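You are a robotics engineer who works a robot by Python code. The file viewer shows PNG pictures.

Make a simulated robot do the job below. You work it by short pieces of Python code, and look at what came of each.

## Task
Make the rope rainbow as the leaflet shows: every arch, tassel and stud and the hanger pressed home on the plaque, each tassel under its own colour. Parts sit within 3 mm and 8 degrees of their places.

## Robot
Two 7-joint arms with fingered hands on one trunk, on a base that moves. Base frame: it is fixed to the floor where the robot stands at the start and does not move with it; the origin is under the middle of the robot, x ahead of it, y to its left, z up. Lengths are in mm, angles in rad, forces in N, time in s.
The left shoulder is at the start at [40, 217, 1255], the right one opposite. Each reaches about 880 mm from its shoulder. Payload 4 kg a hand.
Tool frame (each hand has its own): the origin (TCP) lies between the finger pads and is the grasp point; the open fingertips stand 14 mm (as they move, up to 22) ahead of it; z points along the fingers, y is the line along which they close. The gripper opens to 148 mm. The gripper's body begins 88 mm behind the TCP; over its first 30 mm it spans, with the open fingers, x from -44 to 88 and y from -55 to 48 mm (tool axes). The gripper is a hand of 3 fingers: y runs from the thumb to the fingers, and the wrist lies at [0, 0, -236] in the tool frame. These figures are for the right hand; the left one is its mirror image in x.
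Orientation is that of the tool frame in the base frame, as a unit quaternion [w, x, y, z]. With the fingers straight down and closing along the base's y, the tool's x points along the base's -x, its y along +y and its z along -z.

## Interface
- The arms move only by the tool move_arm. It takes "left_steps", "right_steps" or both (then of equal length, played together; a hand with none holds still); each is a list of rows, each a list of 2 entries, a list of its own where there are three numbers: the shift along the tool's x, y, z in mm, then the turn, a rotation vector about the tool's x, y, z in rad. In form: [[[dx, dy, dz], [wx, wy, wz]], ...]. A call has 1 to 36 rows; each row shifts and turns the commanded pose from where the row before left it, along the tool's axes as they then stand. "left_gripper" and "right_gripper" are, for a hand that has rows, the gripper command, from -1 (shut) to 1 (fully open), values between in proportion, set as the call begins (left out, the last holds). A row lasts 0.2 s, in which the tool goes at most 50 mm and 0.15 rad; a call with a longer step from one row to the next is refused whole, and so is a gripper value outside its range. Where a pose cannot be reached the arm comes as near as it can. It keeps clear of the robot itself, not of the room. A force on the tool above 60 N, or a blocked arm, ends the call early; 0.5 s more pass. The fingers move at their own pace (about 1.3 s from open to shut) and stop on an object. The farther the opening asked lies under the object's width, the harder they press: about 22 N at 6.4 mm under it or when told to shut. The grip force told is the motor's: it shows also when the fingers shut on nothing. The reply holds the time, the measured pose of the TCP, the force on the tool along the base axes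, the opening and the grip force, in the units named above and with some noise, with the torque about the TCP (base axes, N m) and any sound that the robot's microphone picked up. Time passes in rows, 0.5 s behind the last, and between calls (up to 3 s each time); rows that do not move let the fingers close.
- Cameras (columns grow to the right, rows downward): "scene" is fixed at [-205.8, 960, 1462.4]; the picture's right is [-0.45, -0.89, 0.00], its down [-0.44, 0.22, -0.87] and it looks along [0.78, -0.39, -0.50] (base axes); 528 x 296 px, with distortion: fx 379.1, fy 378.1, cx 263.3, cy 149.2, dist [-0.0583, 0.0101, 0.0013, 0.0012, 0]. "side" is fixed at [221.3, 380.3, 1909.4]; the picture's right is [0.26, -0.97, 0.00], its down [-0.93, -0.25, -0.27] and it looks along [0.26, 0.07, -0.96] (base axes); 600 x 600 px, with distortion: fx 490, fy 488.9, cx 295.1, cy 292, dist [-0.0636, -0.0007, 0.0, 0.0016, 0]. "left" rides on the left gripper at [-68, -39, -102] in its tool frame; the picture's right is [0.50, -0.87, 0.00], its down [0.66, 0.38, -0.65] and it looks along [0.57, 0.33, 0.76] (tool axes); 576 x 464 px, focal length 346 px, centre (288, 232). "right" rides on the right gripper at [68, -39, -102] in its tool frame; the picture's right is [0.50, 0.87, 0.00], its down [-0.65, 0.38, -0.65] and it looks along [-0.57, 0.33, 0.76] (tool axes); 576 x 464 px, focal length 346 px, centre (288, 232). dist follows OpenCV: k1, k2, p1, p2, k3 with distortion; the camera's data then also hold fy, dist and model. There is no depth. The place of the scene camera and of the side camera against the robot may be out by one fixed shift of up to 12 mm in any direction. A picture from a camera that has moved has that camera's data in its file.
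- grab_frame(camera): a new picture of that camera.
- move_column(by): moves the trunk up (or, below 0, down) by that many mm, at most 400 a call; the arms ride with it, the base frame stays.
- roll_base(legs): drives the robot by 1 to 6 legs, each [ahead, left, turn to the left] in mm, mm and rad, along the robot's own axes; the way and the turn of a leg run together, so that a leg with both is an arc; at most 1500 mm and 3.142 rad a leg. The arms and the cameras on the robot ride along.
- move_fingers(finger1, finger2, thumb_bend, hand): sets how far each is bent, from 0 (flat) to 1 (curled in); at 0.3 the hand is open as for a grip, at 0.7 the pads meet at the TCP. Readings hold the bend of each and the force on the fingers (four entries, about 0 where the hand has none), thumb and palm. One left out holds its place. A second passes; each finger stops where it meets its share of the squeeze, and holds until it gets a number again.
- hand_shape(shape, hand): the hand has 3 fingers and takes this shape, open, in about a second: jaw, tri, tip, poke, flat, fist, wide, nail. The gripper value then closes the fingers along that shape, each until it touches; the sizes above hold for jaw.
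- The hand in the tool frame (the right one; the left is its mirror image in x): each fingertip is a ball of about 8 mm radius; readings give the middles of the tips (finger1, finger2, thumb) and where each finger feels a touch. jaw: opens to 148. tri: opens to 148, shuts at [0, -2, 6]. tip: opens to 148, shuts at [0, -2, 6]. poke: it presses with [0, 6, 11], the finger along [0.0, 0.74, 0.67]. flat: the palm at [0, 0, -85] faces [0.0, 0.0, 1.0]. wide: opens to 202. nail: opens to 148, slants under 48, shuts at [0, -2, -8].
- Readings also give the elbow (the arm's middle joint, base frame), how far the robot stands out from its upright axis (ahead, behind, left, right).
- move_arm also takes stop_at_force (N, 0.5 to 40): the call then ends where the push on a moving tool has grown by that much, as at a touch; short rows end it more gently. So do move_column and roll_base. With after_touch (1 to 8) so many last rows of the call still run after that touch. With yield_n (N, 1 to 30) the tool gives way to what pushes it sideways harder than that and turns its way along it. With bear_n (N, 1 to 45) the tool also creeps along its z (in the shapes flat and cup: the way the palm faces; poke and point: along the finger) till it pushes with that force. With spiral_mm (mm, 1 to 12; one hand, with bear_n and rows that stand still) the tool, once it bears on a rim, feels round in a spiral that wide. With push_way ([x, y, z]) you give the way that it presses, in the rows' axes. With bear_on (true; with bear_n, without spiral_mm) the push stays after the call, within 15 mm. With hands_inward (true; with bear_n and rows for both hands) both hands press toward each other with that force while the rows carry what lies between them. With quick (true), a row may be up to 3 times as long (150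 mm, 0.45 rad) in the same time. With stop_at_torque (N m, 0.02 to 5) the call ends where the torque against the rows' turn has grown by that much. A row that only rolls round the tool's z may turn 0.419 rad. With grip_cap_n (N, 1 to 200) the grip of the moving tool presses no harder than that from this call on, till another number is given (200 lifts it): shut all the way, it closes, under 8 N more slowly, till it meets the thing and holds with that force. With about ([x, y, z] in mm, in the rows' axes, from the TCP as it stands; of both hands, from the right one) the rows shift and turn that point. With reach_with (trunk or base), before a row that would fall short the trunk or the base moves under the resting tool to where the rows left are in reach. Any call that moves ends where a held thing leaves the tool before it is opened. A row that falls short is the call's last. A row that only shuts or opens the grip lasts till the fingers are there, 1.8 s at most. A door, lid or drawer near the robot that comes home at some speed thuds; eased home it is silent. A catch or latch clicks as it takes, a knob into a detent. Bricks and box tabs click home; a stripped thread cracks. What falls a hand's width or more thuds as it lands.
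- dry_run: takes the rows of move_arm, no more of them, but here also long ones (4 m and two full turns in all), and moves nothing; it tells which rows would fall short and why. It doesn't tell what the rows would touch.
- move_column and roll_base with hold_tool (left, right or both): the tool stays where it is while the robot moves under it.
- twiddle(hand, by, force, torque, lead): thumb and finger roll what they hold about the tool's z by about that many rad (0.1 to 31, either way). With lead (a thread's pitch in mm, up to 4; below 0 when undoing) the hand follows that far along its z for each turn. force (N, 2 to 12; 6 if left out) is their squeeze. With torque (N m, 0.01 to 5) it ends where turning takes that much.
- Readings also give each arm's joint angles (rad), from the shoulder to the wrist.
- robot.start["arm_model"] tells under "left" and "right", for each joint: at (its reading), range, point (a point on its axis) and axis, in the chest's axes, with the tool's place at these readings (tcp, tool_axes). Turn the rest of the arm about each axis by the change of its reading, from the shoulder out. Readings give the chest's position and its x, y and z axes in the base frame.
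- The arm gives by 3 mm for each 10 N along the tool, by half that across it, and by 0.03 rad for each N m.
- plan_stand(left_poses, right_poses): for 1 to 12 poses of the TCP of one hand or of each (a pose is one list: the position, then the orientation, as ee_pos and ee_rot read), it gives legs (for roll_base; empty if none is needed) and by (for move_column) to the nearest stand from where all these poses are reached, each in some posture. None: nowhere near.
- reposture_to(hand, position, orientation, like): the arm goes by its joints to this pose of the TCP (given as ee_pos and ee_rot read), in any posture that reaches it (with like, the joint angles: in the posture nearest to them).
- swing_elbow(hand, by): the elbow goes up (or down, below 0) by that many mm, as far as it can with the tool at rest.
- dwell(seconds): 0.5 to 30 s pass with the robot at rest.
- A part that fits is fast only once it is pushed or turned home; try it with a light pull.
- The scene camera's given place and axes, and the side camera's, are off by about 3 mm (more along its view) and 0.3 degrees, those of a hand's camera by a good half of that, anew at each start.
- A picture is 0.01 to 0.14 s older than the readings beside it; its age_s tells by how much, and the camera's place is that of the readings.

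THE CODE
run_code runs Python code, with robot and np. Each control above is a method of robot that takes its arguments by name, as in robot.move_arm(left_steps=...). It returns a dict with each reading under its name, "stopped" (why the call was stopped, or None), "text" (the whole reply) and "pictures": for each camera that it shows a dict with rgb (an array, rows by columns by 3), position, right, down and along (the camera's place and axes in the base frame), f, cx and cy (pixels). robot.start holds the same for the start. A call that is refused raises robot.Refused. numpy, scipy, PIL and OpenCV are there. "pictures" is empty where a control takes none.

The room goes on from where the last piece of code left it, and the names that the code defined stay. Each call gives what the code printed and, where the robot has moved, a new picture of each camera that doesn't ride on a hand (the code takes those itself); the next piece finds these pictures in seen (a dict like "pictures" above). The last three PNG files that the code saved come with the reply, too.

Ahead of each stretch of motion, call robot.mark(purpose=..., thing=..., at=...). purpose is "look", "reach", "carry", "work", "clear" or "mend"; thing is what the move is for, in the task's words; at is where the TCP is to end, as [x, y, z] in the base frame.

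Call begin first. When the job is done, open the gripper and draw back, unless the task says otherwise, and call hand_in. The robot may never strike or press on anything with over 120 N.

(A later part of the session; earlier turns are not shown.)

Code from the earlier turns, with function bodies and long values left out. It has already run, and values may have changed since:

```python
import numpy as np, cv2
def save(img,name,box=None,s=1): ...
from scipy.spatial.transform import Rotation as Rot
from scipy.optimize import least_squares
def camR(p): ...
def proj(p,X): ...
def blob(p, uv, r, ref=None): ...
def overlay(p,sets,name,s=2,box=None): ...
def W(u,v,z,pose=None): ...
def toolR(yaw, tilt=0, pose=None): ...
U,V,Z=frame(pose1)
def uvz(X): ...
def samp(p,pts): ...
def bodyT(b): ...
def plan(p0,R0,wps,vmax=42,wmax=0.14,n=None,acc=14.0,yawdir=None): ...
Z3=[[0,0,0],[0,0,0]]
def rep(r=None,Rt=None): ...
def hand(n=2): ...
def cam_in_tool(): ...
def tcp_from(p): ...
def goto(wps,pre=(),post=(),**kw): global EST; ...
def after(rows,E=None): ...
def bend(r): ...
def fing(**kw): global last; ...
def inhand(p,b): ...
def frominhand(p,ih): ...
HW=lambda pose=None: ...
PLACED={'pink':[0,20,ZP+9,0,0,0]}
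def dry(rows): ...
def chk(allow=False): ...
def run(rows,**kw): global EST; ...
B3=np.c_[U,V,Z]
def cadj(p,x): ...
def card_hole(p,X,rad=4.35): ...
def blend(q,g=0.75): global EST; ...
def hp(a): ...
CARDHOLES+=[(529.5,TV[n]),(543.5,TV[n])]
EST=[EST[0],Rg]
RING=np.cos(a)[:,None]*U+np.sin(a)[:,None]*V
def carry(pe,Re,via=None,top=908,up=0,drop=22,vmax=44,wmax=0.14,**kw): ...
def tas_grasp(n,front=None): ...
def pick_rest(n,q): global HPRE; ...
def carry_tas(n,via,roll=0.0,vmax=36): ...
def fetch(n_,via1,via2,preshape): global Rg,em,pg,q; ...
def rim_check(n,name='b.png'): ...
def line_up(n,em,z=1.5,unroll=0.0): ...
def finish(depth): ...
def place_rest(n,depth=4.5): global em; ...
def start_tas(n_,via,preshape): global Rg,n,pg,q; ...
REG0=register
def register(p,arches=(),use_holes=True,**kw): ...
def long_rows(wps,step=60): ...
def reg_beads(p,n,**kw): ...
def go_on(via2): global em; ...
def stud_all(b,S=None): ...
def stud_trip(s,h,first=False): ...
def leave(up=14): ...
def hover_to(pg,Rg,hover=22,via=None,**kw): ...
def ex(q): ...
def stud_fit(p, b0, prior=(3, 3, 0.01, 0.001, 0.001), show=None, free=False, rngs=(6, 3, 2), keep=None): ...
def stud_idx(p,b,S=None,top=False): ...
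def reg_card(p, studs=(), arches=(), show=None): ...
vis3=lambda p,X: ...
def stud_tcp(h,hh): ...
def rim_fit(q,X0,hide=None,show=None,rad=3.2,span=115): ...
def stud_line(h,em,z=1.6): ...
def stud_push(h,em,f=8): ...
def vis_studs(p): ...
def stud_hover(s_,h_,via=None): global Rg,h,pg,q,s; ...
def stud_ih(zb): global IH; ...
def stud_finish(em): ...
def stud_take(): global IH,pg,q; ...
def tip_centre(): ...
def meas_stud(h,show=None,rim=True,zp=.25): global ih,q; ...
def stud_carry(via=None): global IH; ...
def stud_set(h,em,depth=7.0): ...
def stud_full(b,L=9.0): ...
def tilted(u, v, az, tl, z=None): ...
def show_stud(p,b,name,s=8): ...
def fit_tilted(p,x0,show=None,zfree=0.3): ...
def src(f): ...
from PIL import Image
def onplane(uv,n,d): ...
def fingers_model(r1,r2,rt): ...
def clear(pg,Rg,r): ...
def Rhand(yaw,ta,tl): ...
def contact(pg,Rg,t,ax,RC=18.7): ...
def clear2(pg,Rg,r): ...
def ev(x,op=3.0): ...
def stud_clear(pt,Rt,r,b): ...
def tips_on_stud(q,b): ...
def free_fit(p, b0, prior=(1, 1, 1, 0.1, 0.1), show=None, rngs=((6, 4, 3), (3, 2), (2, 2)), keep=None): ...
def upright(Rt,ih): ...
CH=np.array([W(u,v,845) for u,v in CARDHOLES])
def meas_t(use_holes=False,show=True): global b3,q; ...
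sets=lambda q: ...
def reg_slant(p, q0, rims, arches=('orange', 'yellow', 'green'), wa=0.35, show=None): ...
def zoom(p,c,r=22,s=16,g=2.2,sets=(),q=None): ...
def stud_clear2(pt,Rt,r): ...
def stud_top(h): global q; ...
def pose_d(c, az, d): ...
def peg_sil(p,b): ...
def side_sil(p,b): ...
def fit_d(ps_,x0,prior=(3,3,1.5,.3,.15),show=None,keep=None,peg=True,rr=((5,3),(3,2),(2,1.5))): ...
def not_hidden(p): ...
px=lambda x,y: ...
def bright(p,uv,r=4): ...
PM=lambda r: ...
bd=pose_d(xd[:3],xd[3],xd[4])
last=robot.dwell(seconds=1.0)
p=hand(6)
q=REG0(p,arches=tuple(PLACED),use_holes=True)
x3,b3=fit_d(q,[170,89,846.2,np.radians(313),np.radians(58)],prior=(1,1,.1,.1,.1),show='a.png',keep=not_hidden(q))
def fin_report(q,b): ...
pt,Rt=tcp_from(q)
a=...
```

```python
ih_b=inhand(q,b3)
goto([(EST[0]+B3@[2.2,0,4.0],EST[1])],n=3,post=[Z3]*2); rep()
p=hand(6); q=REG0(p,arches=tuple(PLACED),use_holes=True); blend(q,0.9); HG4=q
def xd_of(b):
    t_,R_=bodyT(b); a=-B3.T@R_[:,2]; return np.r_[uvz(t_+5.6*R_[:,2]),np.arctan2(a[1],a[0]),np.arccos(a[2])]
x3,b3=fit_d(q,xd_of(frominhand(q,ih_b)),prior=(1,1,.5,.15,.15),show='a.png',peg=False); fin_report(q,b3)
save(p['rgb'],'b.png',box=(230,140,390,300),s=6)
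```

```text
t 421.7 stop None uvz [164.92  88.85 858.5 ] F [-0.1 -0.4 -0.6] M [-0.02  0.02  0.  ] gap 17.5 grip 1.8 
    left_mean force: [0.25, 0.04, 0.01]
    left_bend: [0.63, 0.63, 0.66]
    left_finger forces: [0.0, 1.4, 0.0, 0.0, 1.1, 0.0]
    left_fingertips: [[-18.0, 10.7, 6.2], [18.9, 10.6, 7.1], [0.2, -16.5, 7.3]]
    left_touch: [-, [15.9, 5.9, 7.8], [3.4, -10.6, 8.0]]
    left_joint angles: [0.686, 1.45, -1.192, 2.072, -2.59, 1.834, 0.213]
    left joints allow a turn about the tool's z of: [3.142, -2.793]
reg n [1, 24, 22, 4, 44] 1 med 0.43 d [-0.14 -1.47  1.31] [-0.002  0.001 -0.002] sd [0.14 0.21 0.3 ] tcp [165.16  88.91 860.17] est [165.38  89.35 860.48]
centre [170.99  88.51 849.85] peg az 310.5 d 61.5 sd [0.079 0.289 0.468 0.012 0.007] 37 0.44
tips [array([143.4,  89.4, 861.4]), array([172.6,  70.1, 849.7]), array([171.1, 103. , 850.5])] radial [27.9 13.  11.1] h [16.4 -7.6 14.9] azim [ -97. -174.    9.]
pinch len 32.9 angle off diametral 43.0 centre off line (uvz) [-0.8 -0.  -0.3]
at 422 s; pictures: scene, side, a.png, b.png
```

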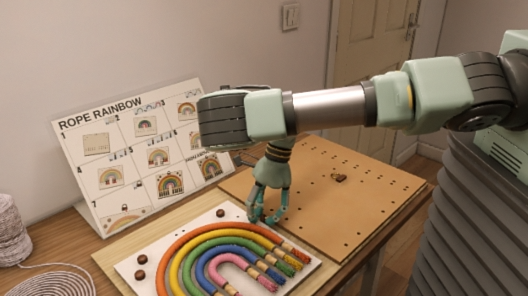

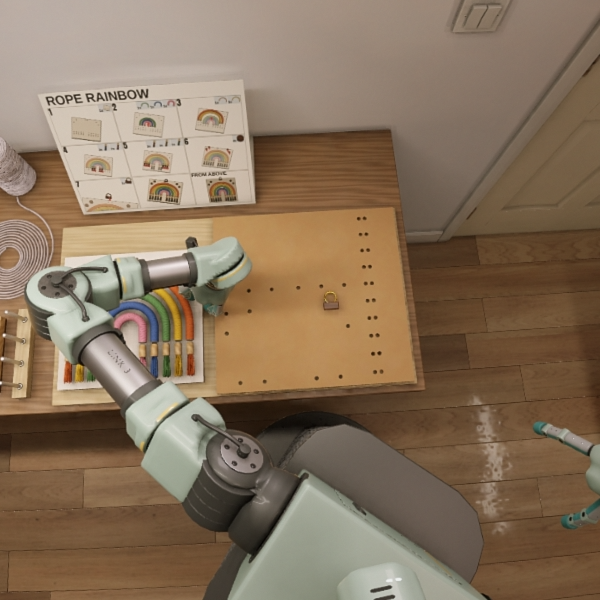

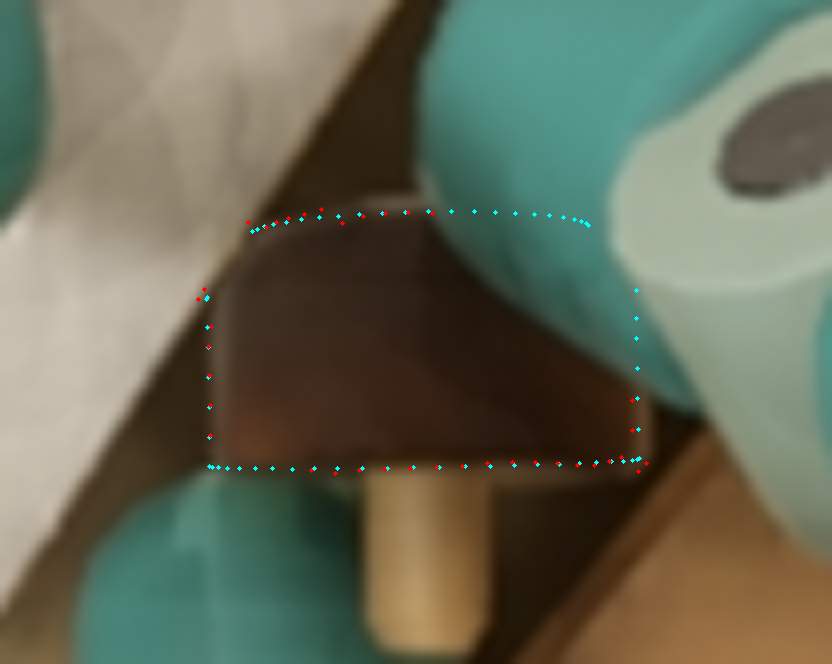

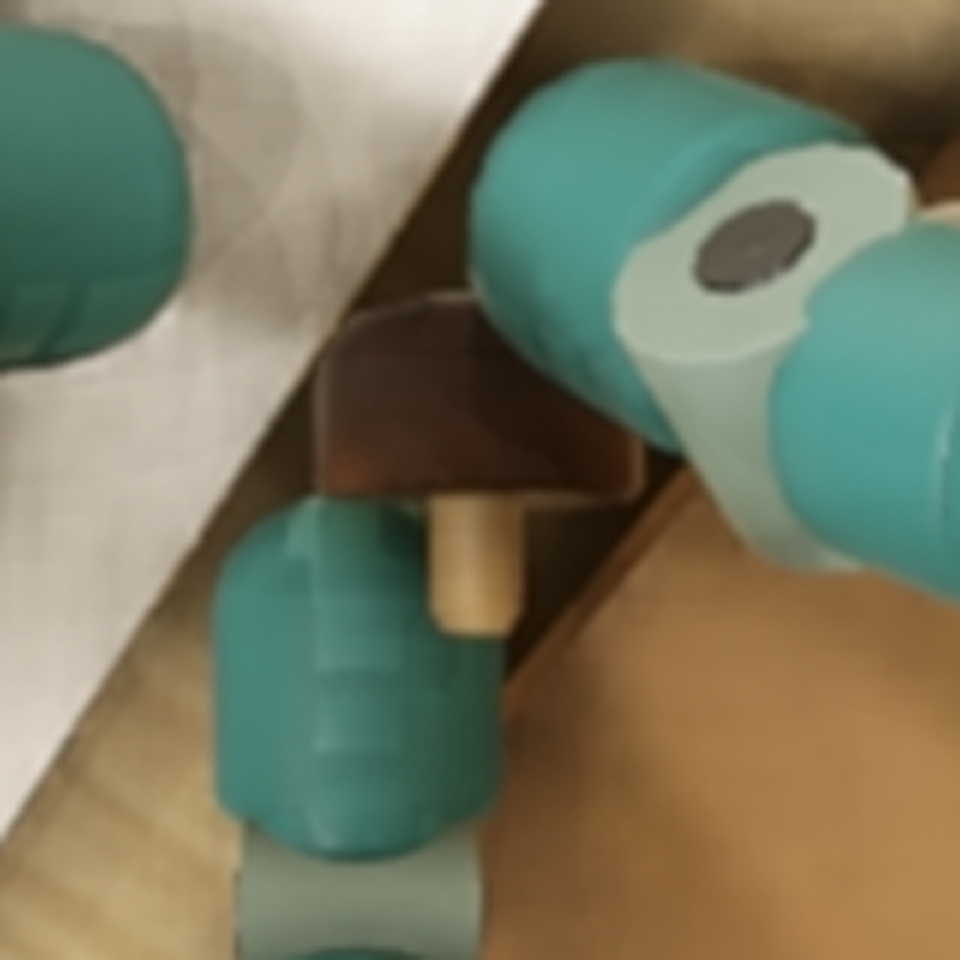

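```python
IHT=inhand(q,b3); CEN=IHT[0]+5.6*IHT[1][:,2]; PEGT=-IHT[1][:,2]; print(CEN.round(1),PEGT.round(2))
def about_path(keys,cen,nsub=4):
    # keys: (point, R); the point cen (tool frame) follows the keys
    out=[]
    for (a,Ra),(b,Rb) in zip(keys[:-1],keys[1:]):
        rv=Rot.from_matrix(Ra.T@Rb).as_rotvec(); k=nsub if np.linalg.norm(rv)>0.3 else 1
        for i in range(1,k+1):
            R=Ra@Rot.from_rotvec(rv*i/k).as_matrix(); out.append((a+(b-a)*i/k-R@cen,R))
    return out
def low_pts(pt,Rt,r):
    F=[f@Rt.T+pt for f in fingers_model(*r)]; a=np.linspace(0,2*np.pi,36); palm=np.concatenate([np.c_[50*np.cos(a),50*np.sin(a),0*a+z] for z in(-88,-136)])@Rt.T+pt
    return [round(f[:,2].min()-9.3-845,1) for f in F],round(palm[:,2].min()-845,1),round((pt+Rt@cam_in_tool()[0])[2]-845,1)
cP=W(240,74,857.3)
for la in(10,20,30):
  for th in(50,55):
    R=Rhand(la-120,la,th); a=B3.T@R@PEGT; azp=np.degrees(np.arctan2(a[1],a[0]))
    R2=Rhand(azp-120,azp,0); R3=Rhand(azp-120,azp,62)
    print(la,th,'peg az',azp.round(0),'d',np.degrees(np.arccos(a[2])).round(0),low_pts(cP-R@CEN,R,(21,25,20)),dry(long_rows([(EST[0]+[0,0,20],EST[1]),(cP-R@CEN,R),(cP-R2@PM(19),R2),(W(264,52,858)-R3@PM(19),R3),(W(264,52,880),R2)]))[:90])
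```

```text
[ 7.9 -4.3  7.7] [ 0.67  0.36 -0.65]
10 50 peg az -31.0 d 83.0 ([np.float64(26.8), np.float64(1.1), np.float64(3.0)], np.float64(42.4), np.float64(121.1)) every row is in reach
10 55 peg az -30.0 d 87.0 ([np.float64(28.3), np.float64(0.8), np.float64(2.9)], np.float64(33.6), np.float64(116.0)) every row is in reach
20 50 peg az -21.0 d 83.0 ([np.float64(26.8), np.float64(1.1), np.float64(3.0)], np.float64(42.4), np.float64(121.1)) every row is in reach
20 55 peg az -20.0 d 87.0 ([np.float64(28.3), np.float64(0.8), np.float64(2.9)], np.float64(33.6), np.float64(116.0)) every row is in reach
30 50 peg az -11.0 d 83.0 ([np.float64(26.8), np.float64(1.1), np.float64(3.0)], np.float64(42.4), np.float64(121.1)) every row is in reach
30 55 peg az -10.0 d 87.0 ([np.float64(28.3), np.float64(0.8), np.float64(2.9)], np.float64(33.6), np.float64(116.0)) every row is in reach
at 422 s; pictures: scene, side
```

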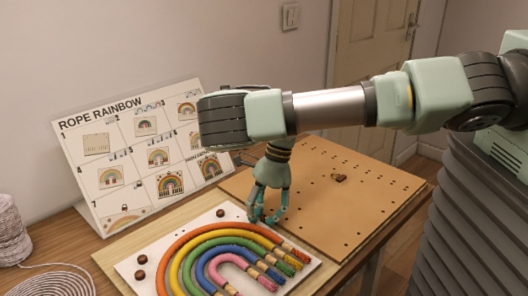

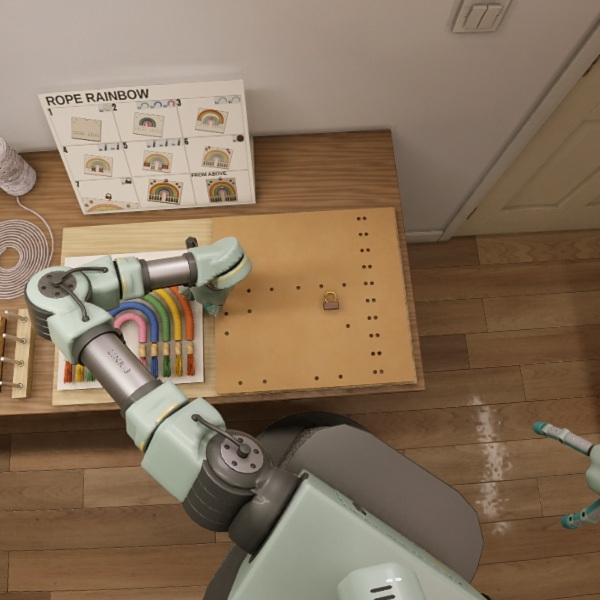

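```python
RP=Rhand(15-120,15,52); c_now=EST[0]+EST[1]@CEN; R0=EST[1]
def rmix(Ra,Rb,f): return Ra@Rot.from_rotvec(Rot.from_matrix(Ra.T@Rb).as_rotvec()*f).as_matrix()
keys=[(c_now,R0),(c_now+B3@[2,0,15],R0),(W(200,82,870),rmix(R0,RP,.4)),(W(232,76,868),rmix(R0,RP,.85)),(cP+[0,0,6],RP)]
robot.mark(purpose='mend',thing='stud',at=[float(a) for a in cP-RP@CEN])
rows=plan(EST[0],EST[1],about_path(keys,CEN,1),vmax=16,wmax=0.11); print(len(rows),dry(rows))
run(rows); rep(Rt=RP)
p=hand(6); overlay(p,[(HW(),(0,255,0)),(CH,(0,255,0)),(stud_full(frominhand(p,IHT))[0],(0,255,255))],'c.png',s=2)
```

```text
9 every row is in reach
t 424.6 stop None uvz [240.31  76.87 874.8 ] F [-0.1  0.3  0. ] M [-0.01  0.   -0.01] gap 17.4 grip 1.2 rot [-0.001  0.007  0.001]
    left_bend: [0.63, 0.63, 0.66]
    left_finger forces: [0.0, 1.5, 0.0, 0.1, 1.2, 0.1]
    left_fingertips: [[-18.0, 10.7, 6.2], [18.9, 10.6, 7.1], [0.2, -16.5, 7.3]]
    left_touch: [-, [15.8, 5.6, 8.3], [3.8, -11.2, 8.6]]
    left_joint angles: [1.237, 0.915, -1.834, 1.681, -2.747, 2.604, 0.188]
    left joints allow a turn about the tool's z of: [3.491, -2.793]
at 425 s; pictures: scene, side, c.png
```

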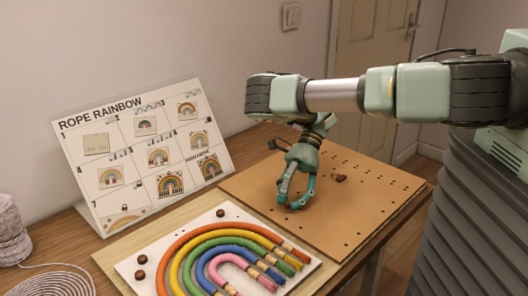

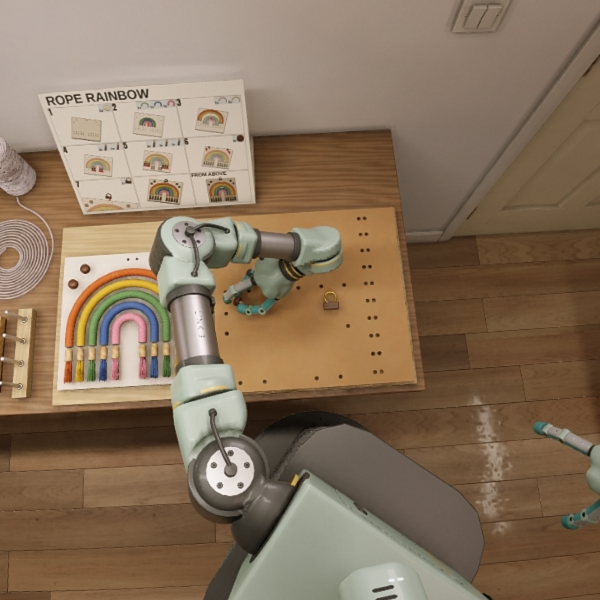

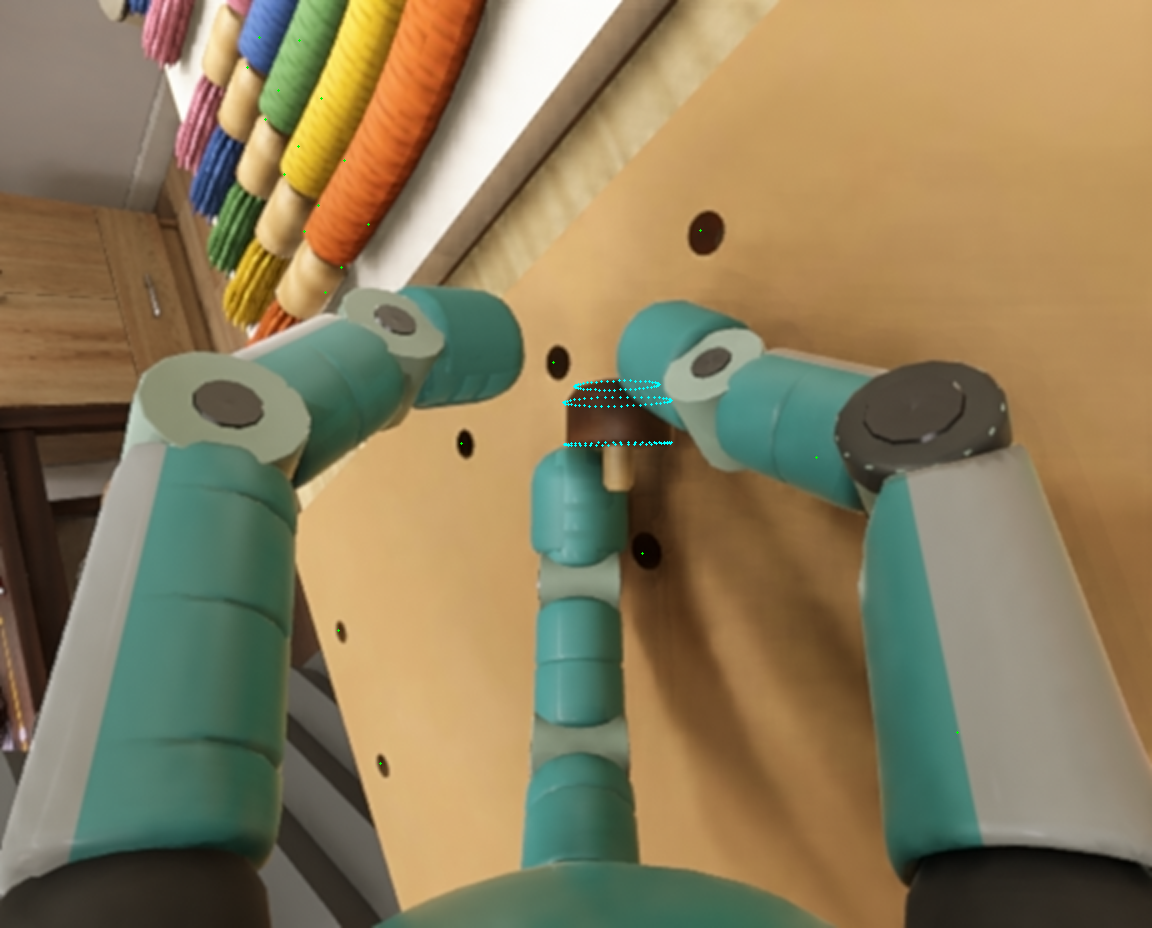

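```python
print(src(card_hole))
def reg_holes(p,rad=9,minpx=3.0,prior=(1.5,1.5,1.5,.003,.003,.003),skip=(),verbose=True):
    CHh=np.array([W(u,v,845) for u,v in CARDHOLES]); x=np.zeros(6); prior=np.array(prior)
    for it in range(2):
        r=cadj(p,x); obs=[]
        for X in CHh:
            c=(X-r['position'])@camR(r).T
            if c[2]<40 or np.linalg.norm(c)>300 or any(np.linalg.norm(X-k)<22 for k in skip): continue
            m=proj(r,X)[0]; ring=proj(r,X+6.0*RING)
            if ring.min()<3 or ring[:,0].max()>572 or ring[:,1].max()>460: continue
            col=samp(p,ring); ok=(col[:,0]>col[:,1]*1.12)&(col[:,0]>60)&(col[:,1]>col[:,2]*1.2)
            if ok.mean()<(0.8 if it==0 else 0.93): continue
            rr=np.abs(proj(r,X+4.35*RING)-m).max(); b=blob(p,m,rr+5); area=cv2.contourArea(proj(r,X+4.35*RING).astype(np.float32)); dia=2*np.sqrt(area/np.pi)
            if np.hypot(*(b[:2]-m))<(7 if it==0 else 2.5) and abs(b[2]/dia-1)<0.15: obs.append((X,b[:2],np.linalg.norm(c)))
        XO=np.array([o[0] for o in obs]); UO=np.array([o[1] for o in obs]); sg=np.hypot(0.25,0.3*346/np.array([o[2] for o in obs]))[:,None]
        s_=least_squares(lambda x:np.r_[((proj(cadj(p,x),XO)-UO)/sg).ravel(),x/prior],x,x_scale=prior,loss='soft_l1'); x=s_.x
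    r=cadj(p,x)
    if verbose: print('holes',len(obs),'res',np.abs(proj(r,XO)-UO).max().round(2),'d',x.round(3),'sd',np.sqrt(np.diag(np.linalg.inv(s_.jac.T@s_.jac)))[:3].round(2),'tcp',uvz(tcp_from(r)[0]).round(2),'est',uvz(EST[0]).round(2))
    return r
q=reg_holes(p); blend(q,0.9)
x3,b3=fit_d(q,xd_of(frominhand(q,IHT)),prior=(.5,.5,.5,.1,.1),show='a.png',peg=False); fin_report(q,b3)
```

```text
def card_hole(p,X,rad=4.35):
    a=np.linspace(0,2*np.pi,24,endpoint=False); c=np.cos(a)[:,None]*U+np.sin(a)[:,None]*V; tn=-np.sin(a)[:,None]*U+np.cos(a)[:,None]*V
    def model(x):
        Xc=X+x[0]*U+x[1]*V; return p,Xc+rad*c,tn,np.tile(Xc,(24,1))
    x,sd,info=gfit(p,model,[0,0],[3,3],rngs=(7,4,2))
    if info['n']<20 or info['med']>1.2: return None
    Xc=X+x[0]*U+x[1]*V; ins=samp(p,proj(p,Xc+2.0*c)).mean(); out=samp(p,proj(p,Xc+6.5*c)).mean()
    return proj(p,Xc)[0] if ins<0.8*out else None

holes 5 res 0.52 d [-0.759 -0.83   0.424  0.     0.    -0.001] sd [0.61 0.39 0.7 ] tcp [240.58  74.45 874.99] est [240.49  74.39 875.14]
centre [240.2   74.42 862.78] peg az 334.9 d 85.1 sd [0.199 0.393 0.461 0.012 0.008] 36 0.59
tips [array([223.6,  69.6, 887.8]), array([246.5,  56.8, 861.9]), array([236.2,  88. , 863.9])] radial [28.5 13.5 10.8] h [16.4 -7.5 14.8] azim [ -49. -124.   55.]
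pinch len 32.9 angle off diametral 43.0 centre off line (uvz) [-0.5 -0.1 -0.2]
at 425 s; pictures: a.png
```

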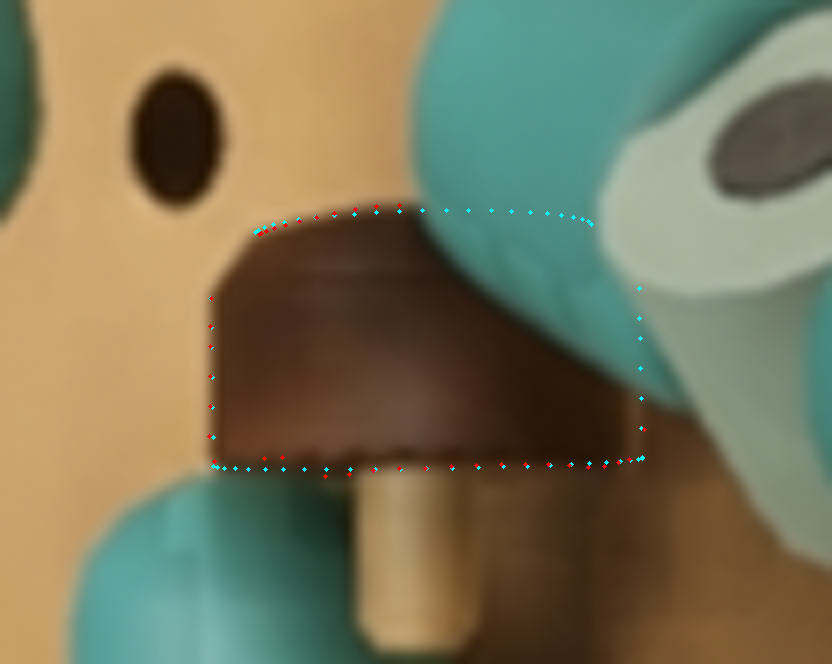

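```python
goto([(EST[0]+[0,0,-6.0],EST[1])],n=4,stop_at_force=2.0,grip_cap_n=9); rep()
fing(finger1=bend(21),finger2=bend(25.5),thumb_bend=bend(22)); rep()
p=hand(6); q=reg_holes(p); blend(q,0.9)
x4,b4=fit_d(q,np.r_[x3[:2],856,x3[3],np.radians(90)],prior=(2,2,.1,.2,.2),show='a.png',peg=False,rr=((8,5,3),(4,3,2),(2,1.5))); fin_report(q,b4)
overlay(q,[(CH,(0,255,0)),(stud_full(b4)[0],(0,255,255))],'c.png',s=2)
```

```text
t 426.2 stop stopped in row 4 (left hand): the force on the tool changed by as much as was asked; the commanded pose now lies on the row's line, as far along as the tool got uvz [240.75  76.3  868.6 ] F [ 0.2 -0.5  0.7] M [ 0.02 -0.01 -0.02] gap 16.8 grip 2.8 
    left_bend: [0.63, 0.63, 0.64]
    left_finger forces: [0.1, 3.0, 0.1, 0.0, 2.1, 0.1]
    left_fingertips: [[-18.0, 10.7, 6.2], [17.7, 10.0, 7.2], [0.8, -15.9, 3.3]]
    left_touch: [-, [16.5, 6.0, 6.7], [3.3, -11.0, 5.7]]
    left_joint angles: [1.267, 0.906, -1.894, 1.674, -2.662, 2.519, 0.258]
    left joints allow a turn about the tool's z of: [3.665, -2.793]
    stopped in row 4 (left hand): the force on the tool changed by as much as was asked; the commanded pose now lies on the row's line, as far along as the tool got
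t 427.4 stop None uvz [240.9   76.14 868.6 ] F [-0.4 -0.4 -0.4] M [-0.02 -0.   -0.01] gap 22.8 grip 0.0 
    left_mean force: [0.1, 0.11, 0.22]
    left_bend: [0.63, 0.6, 0.62]
    left_finger forces: [0.0, 0.0, 0.1, 0.0, 0.0, 0.0]
    left_fingertips: [[-18.0, 10.7, 6.2], [21.6, 13.6, 6.3], [-0.3, -22.0, 4.8]]
    left_joint angles: [1.267, 0.906, -1.894, 1.674, -2.662, 2.519, 0.258]
holes 5 res 0.68 d [-0.561 -1.445  1.571  0.     0.001  0.   ] sd [0.6  0.4  0.74] tcp [239.71  74.48 869.78] est [240.75  76.3  868.6 ]
centre [239.65  73.85 855.98] peg az 330.7 d 94.5 sd [0.069 0.115 0.1   0.008 0.008] 54 0.73
tips [array([222.7,  69.6, 882.6]), array([247.8,  53.3, 856.5]), array([237.3,  93.7, 858.4])] radial [28.2 14.1 16.3] h [ 20.3 -11.4  17.5] azim [ -54. -112.   56.]
pinch len 41.8 angle off diametral 44.0 centre off line (uvz) [-2.6 -0.6 -1.5]
at 427 s; pictures: scene, side, a.png, c.png
```

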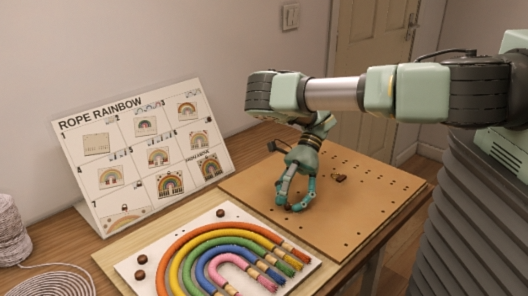

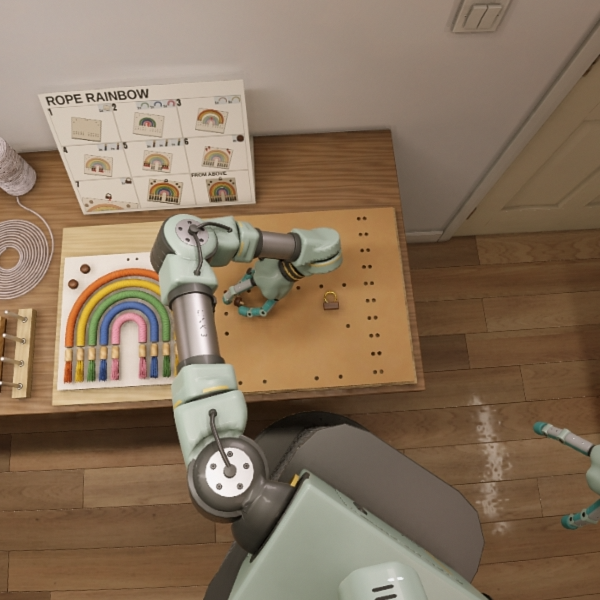

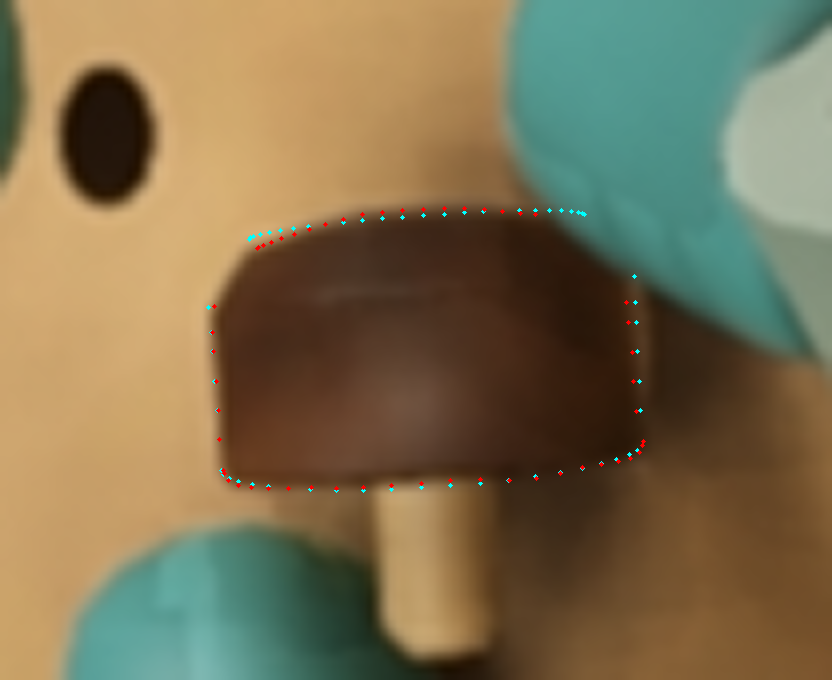

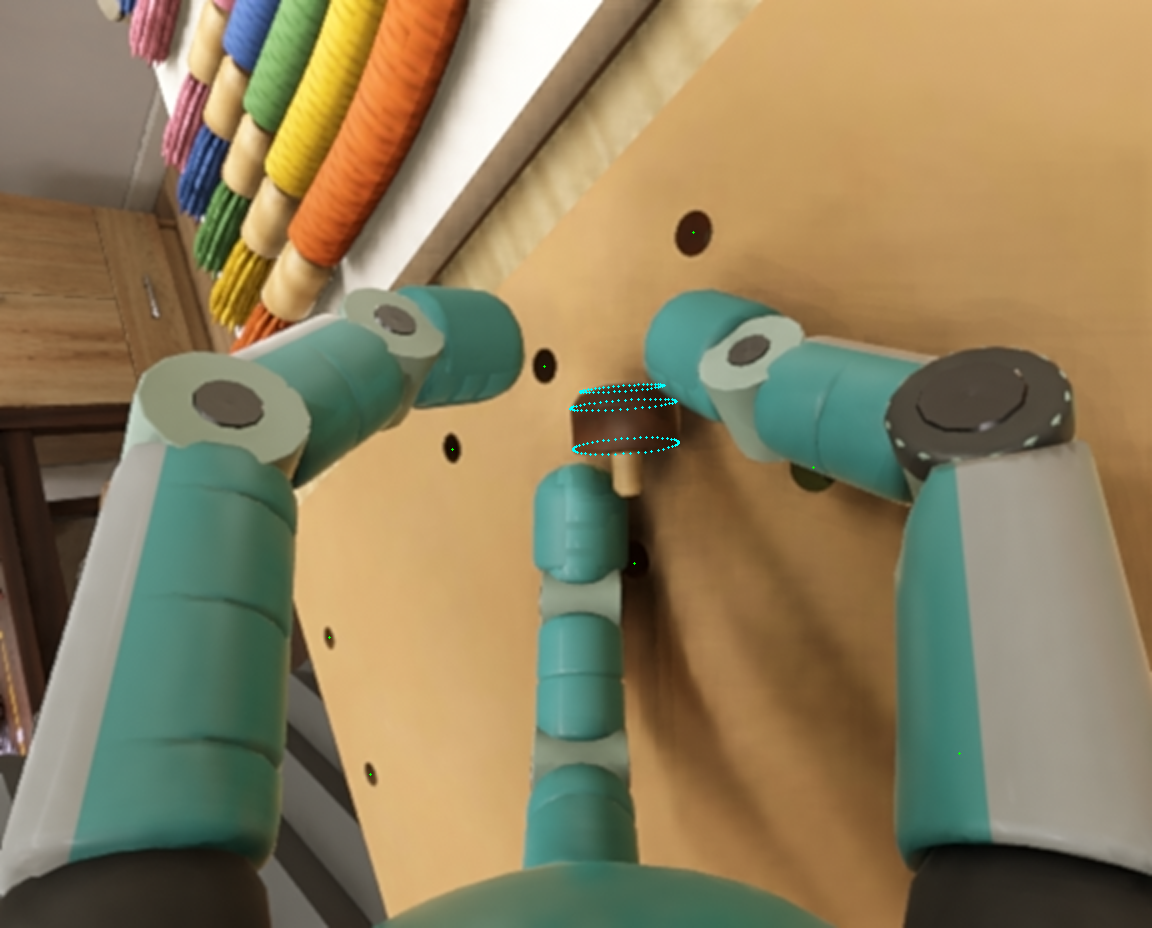

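```python
azp=332.0; x4=np.r_[239.65,73.85,856.0,np.radians(azp),np.pi/2]; b4=pose_d(x4[:3],x4[3],x4[4])
R2=Rhand(azp-120,azp-180,7); pegd=np.cos(x4[3])*U+np.sin(x4[3])*V; c2=W(*x4[:3])+1.4*pegd+[0,0,0.6]
cen=PM(21); c_now=EST[0]+EST[1]@cen; R0=EST[1]
keys=[(c_now,R0),(c_now+[0,0,20],R0),(c2+[0,0,29],rmix(R0,R2,.5)),(c2+[0,0,24],R2)]
rows=plan(EST[0],EST[1],about_path(keys,cen,1),vmax=14,wmax=0.13)
print([stud_clear(*after(rows[:k+1]),(21,25.5,22),b4).round(0) for k in range(len(rows))],dry(rows))
robot.mark(purpose='mend',thing='stud',at=[float(a) for a in c2-R2@PM(19.6)])
run(rows); chk(); fing(finger1=bend(13),finger2=bend(26),thumb_bend=bend(26)); rep(Rt=R2)
p=hand(6); q=reg_holes(p,skip=[W(*x4[:3])]); blend(q,0.9); HK=q
overlay(q,[(CH,(0,255,0)),(stud_full(b4)[0],(0,255,255))],'c.png',s=2)
x5,b5=fit_d(q,x4,prior=(2,2,.05,.2,.01),show='a.png',peg=False,rr=((8,5,3),(4,3,2),(2,1.5)))
```

```text
[np.float64(1.0), np.float64(7.0), np.float64(9.0), np.float64(11.0), np.float64(12.0), np.float64(12.0), np.float64(13.0), np.float64(14.0), np.float64(14.0), np.float64(14.0), np.float64(13.0), np.float64(12.0), np.float64(12.0)] every row is in reach
t 431.3 stop None uvz [232.27  79.94 883.8 ] F [ 0.4 -0.1 -0.2] M [-0.02  0.01  0.02] gap 20.8 grip 0.1 rot [ 0.002 -0.007  0.001]
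    left_mean force: [0.04, 0.08, 0.04]
    left_bend: [0.67, 0.6, 0.6]
    left_finger forces: [0.1, 0.1, 0.1, 0.0, 0.0, 0.1]
    left_fingertips: [[-12.3, 7.6, 5.8], [21.6, 13.6, 6.3], [0.3, -26.1, 6.0]]
    left_joint angles: [1.232, 1.588, -1.709, 2.084, -2.058, 1.257, -0.206]
holes 4 res 0.38 d [ 0.545 -1.817  0.094 -0.001 -0.001  0.   ] sd [0.51 0.45 0.52] tcp [230.81  78.8  884.8 ] est [231.04  78.43 885.28]
centre [239.67  73.63 855.99] peg az 333.1 d 91.4 sd [0.049 0.078 0.05  0.012 0.011] 60 0.32
at 431 s; pictures: scene, side, c.png, a.png
```

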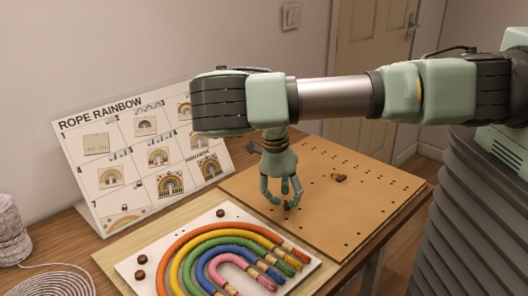

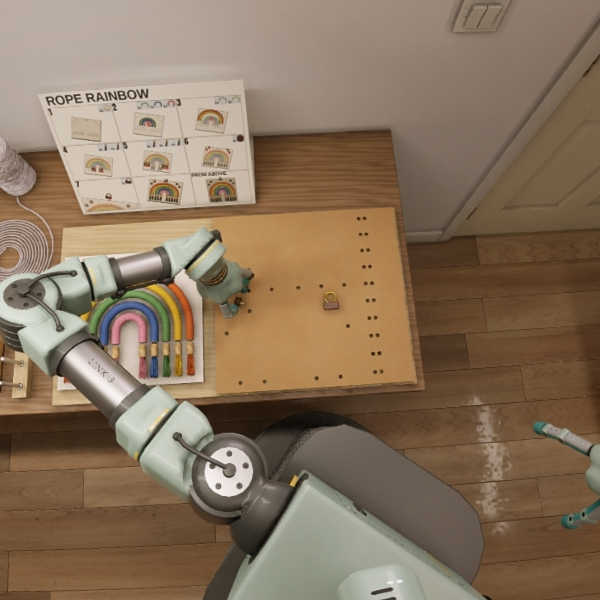

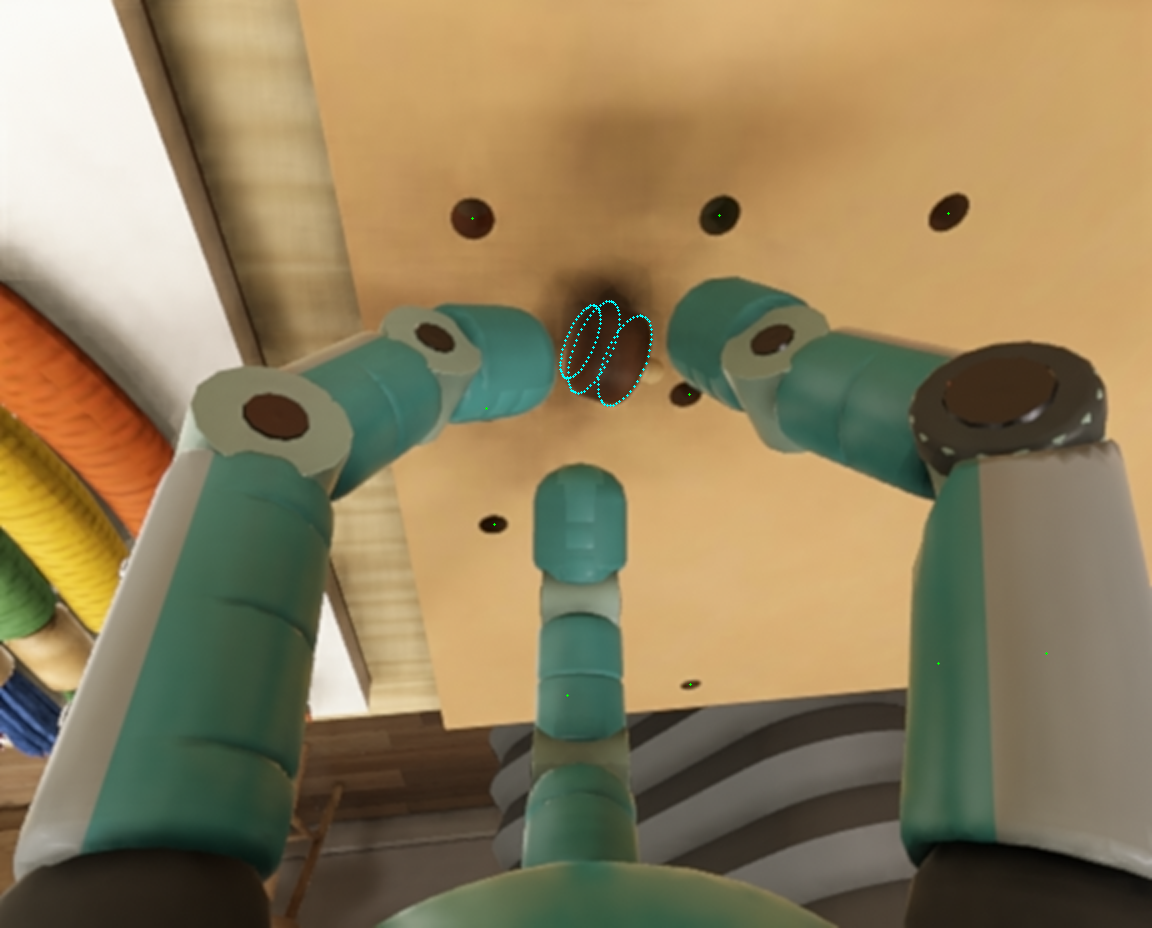

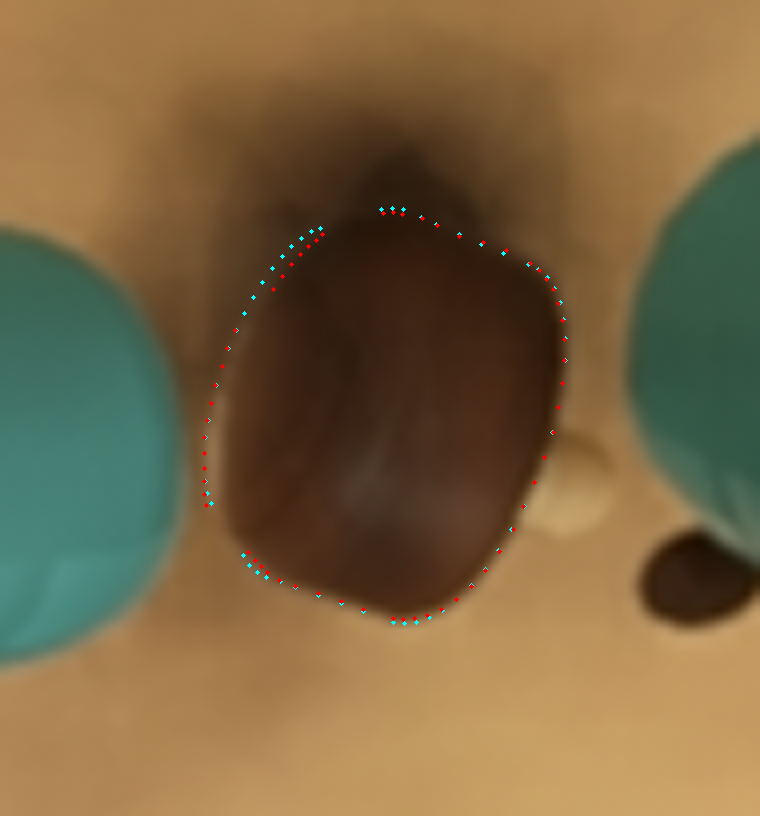

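```python
c2=W(*x5[:3])+1.4*pegd+[0,0,0.6]; pg=c2-R2@PM(19.6)
goto([(pg+[0,0,5],R2),(pg,R2)],n=6,stop_at_force=2.5,grip_cap_n=5); rep(Rt=R2)
p=hand(6); q=reg_holes(p,skip=[W(*x4[:3])]); blend(q,0.9)
x5,b5=fit_d(q,x5,prior=(2,2,.05,.2,.01),show='a.png',peg=False); fin_report(q,b5)
pt,Rt=tcp_from(q); t_,R_=bodyT(b5); print('pinch mid in stud frame',(R_.T@(pt+Rt@PM(19.6)-t_)).round(2),uvz(pt+Rt@PM(19.6)).round(2))
```

```text
t 433.2 stop None uvz [232.45  78.93 860.6 ] F [-0.4  0.   0.3] M [-0.02  0.01 -0.01] gap 20.4 grip 0.0 rot [0.001 0.003 0.   ]
    left_bend: [0.67, 0.6, 0.6]
    left_finger forces: [0.0, 0.0, 0.0, 0.1, 0.1, 0.0]
    left_fingertips: [[-12.3, 7.6, 5.8], [21.6, 13.6, 6.3], [0.3, -26.1, 6.0]]
    left_joint angles: [1.189, 1.546, -1.737, 2.053, -2.08, 1.194, -0.161]
    left joints allow a turn about the tool's z of: [2.793, -3.142]
holes 5 res 1.44 d [-0.468 -0.804  0.879 -0.001  0.    -0.002] sd [0.52 0.34 0.45] tcp [232.94  78.13 861.13] est [231.67  77.88 861.35]
centre [239.89  73.34 855.99] peg az 333.1 d 91.6 sd [0.041 0.081 0.05  0.011 0.008] 52 0.3
tips [array([220.7,  84.2, 853.7]), array([233.4,  52.3, 856.3]), array([255.8,  91.4, 856.7])] radial [ 3.1 21.7 23.3] h [27.6  1.9 -0.4] azim [ 135. -116.   61.]
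pinch len 45.1 angle off diametral -3.0 centre off line (uvz) [-4.2  2.4 -0.5]
pinch mid in stud frame [0.77 0.63 3.54] [242.15  73.21 856.33]
at 433 s; pictures: scene, side, a.png
```

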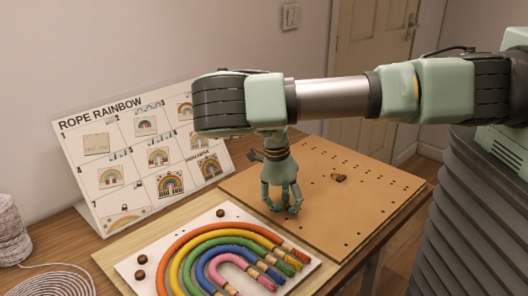

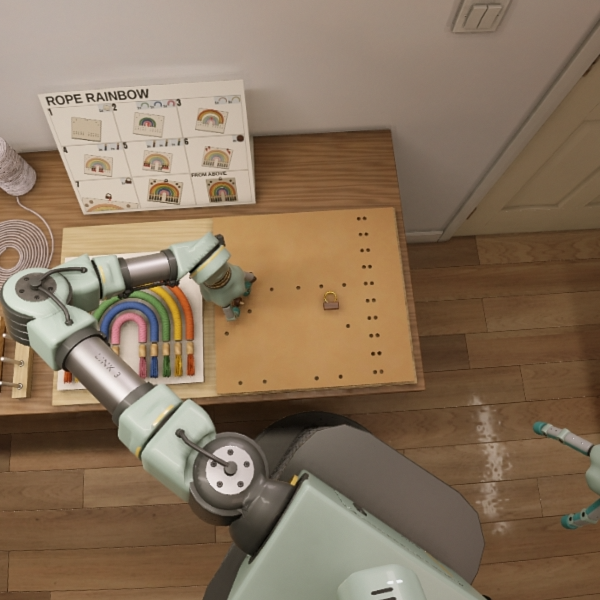

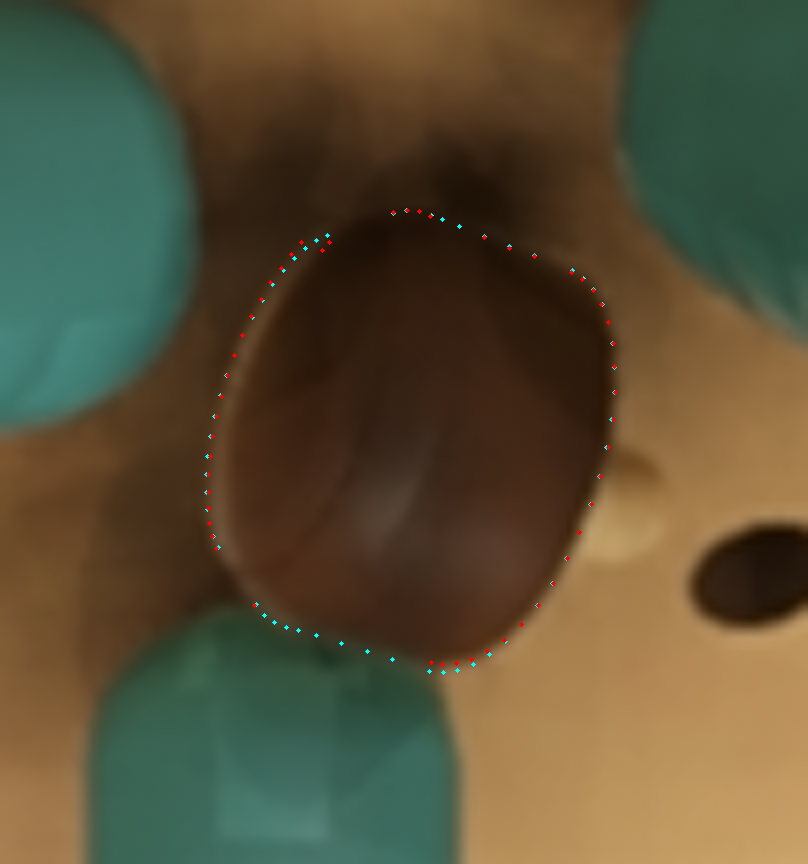

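```python
fing(finger2=bend(17.3),thumb_bend=bend(17.3)); last=robot.dwell(seconds=0.6); rep()
ff=last['left_finger forces']
p=hand(6); q=reg_holes(p,skip=[W(*x4[:3])]); blend(q,0.9)
x5,b5=fit_d(q,x5,prior=(2,2,.3,.2,.1),show='a.png',peg=False); fin_report(q,b5)
```

```text
t 435.2 stop None uvz [232.13  78.62 860.5 ] F [-0.3  0.2  0.9] M [-0.   -0.01  0.01] gap 11.4 grip 1.9 
    left_mean force: [0.38, -0.06, 0.56]
    left_bend: [0.67, 0.62, 0.66]
    left_finger forces: [0.0, 2.3, 0.1, 0.1, 2.5, 0.0]
    left_fingertips: [[-12.3, 7.6, 5.8], [18.5, 10.6, 6.7], [0.0, -17.8, 6.0]]
    left_touch: [-, [16.4, 5.8, 6.7], [4.0, -12.1, 7.3]]
    left_joint angles: [1.187, 1.546, -1.737, 2.054, -2.08, 1.192, -0.161]
holes 5 res 0.33 d [-0.712 -0.759  0.847 -0.     0.    -0.001] sd [0.47 0.31 0.46] tcp [232.49  77.89 861.  ] est [232.82  78.11 861.16]
centre [238.66  72.69 855.94] peg az 339.4 d 92.4 sd [0.074 0.283 0.288 0.015 0.011] 37 0.33
tips [array([220.2,  83.9, 853.5]), array([233.9,  56.2, 855.6]), array([248.2,  87. , 856.1])] radial [ 5.2 17.1 16.7] h [26.7  4.2  1.8] azim [ 109. -111.   68.]
pinch len 33.9 angle off diametral -4.0 centre off line (uvz) [-2.4  1.1  0.1]
at 435 s; pictures: scene, side, a.png
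```

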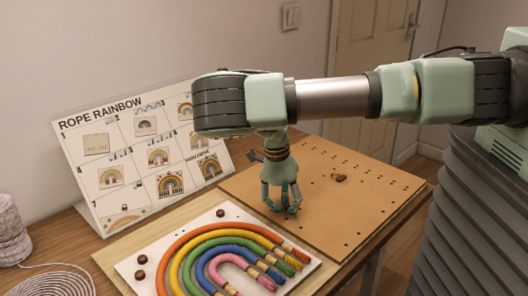

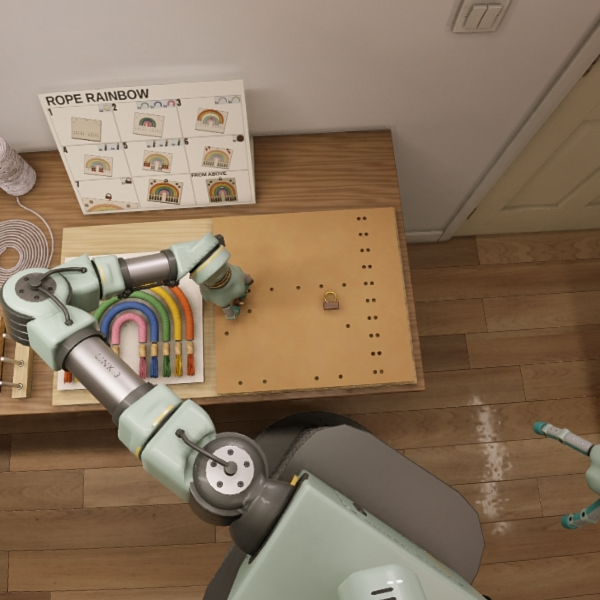

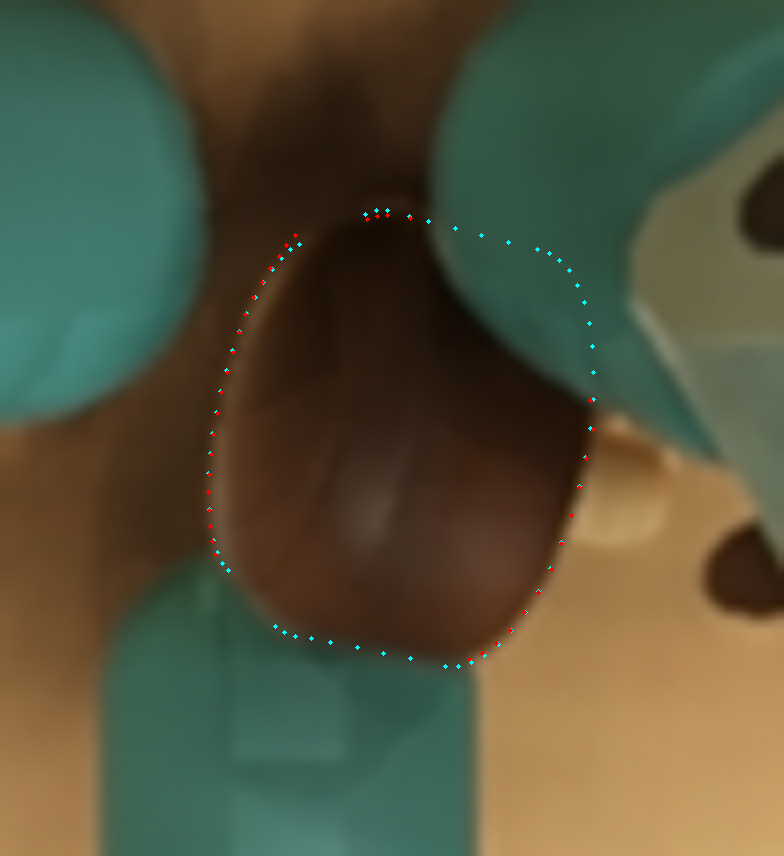

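```python
IHT=inhand(q,b5); CEN=IHT[0]+5.6*IHT[1][:,2]; PEGT=-IHT[1][:,2]; TIPT=IHT[0]+9.7*PEGT
HCard=W(212.5,100,845); cen=np.mean(np.array(last['left_fingertips'])[1:],0); c_now=EST[0]+EST[1]@cen; R0=EST[1]
for la,th in((335,64),(345,64),(355,64),(345,68)):
    R3=Rhand(la-120,la,th); a=B3.T@R3@PEGT; pe=HCard+[0,0,-2]-R3@TIPT
    print(la,th,'peg az',np.degrees(np.arctan2(a[1],a[0])).round(0),'d',np.degrees(np.arccos(a[2])).round(0),low_pts(pe,R3,(13,21.3,17.8)),low_pts(pe,R3,(13,25,22))[0],dry(long_rows([(EST[0]+[0,0,15],R0),(pe+[0,0,8],R3),(pe,R3),(pe+[0,0,22],R3),(HCard+[0,0,36],toolR(228))]))[:120])
```

```text
335 64 peg az -1.0 d 162.0 ([np.float64(21.2), np.float64(-0.1), np.float64(1.5)], np.float64(15.3), np.float64(102.7)) [np.float64(21.2), np.float64(-1.7), np.float64(-0.4)] every row is in reach
345 64 peg az 9.0 d 162.0 ([np.float64(21.2), np.float64(-0.1), np.float64(1.5)], np.float64(15.3), np.float64(102.7)) [np.float64(21.2), np.float64(-1.7), np.float64(-0.4)] every row is in reach
355 64 peg az 19.0 d 162.0 ([np.float64(21.2), np.float64(-0.1), np.float64(1.5)], np.float64(15.3), np.float64(102.7)) [np.float64(21.2), np.float64(-1.7), np.float64(-0.4)] every row is in reach
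345 68 peg az 15.0 d 165.0 ([np.float64(22.1), np.float64(-0.4), np.float64(1.3)], np.float64(8.3), np.float64(97.3)) [np.float64(22.1), np.float64(-2.1), np.float64(-0.7)] every row is in reach
at 435 s; pictures: scene, side
```

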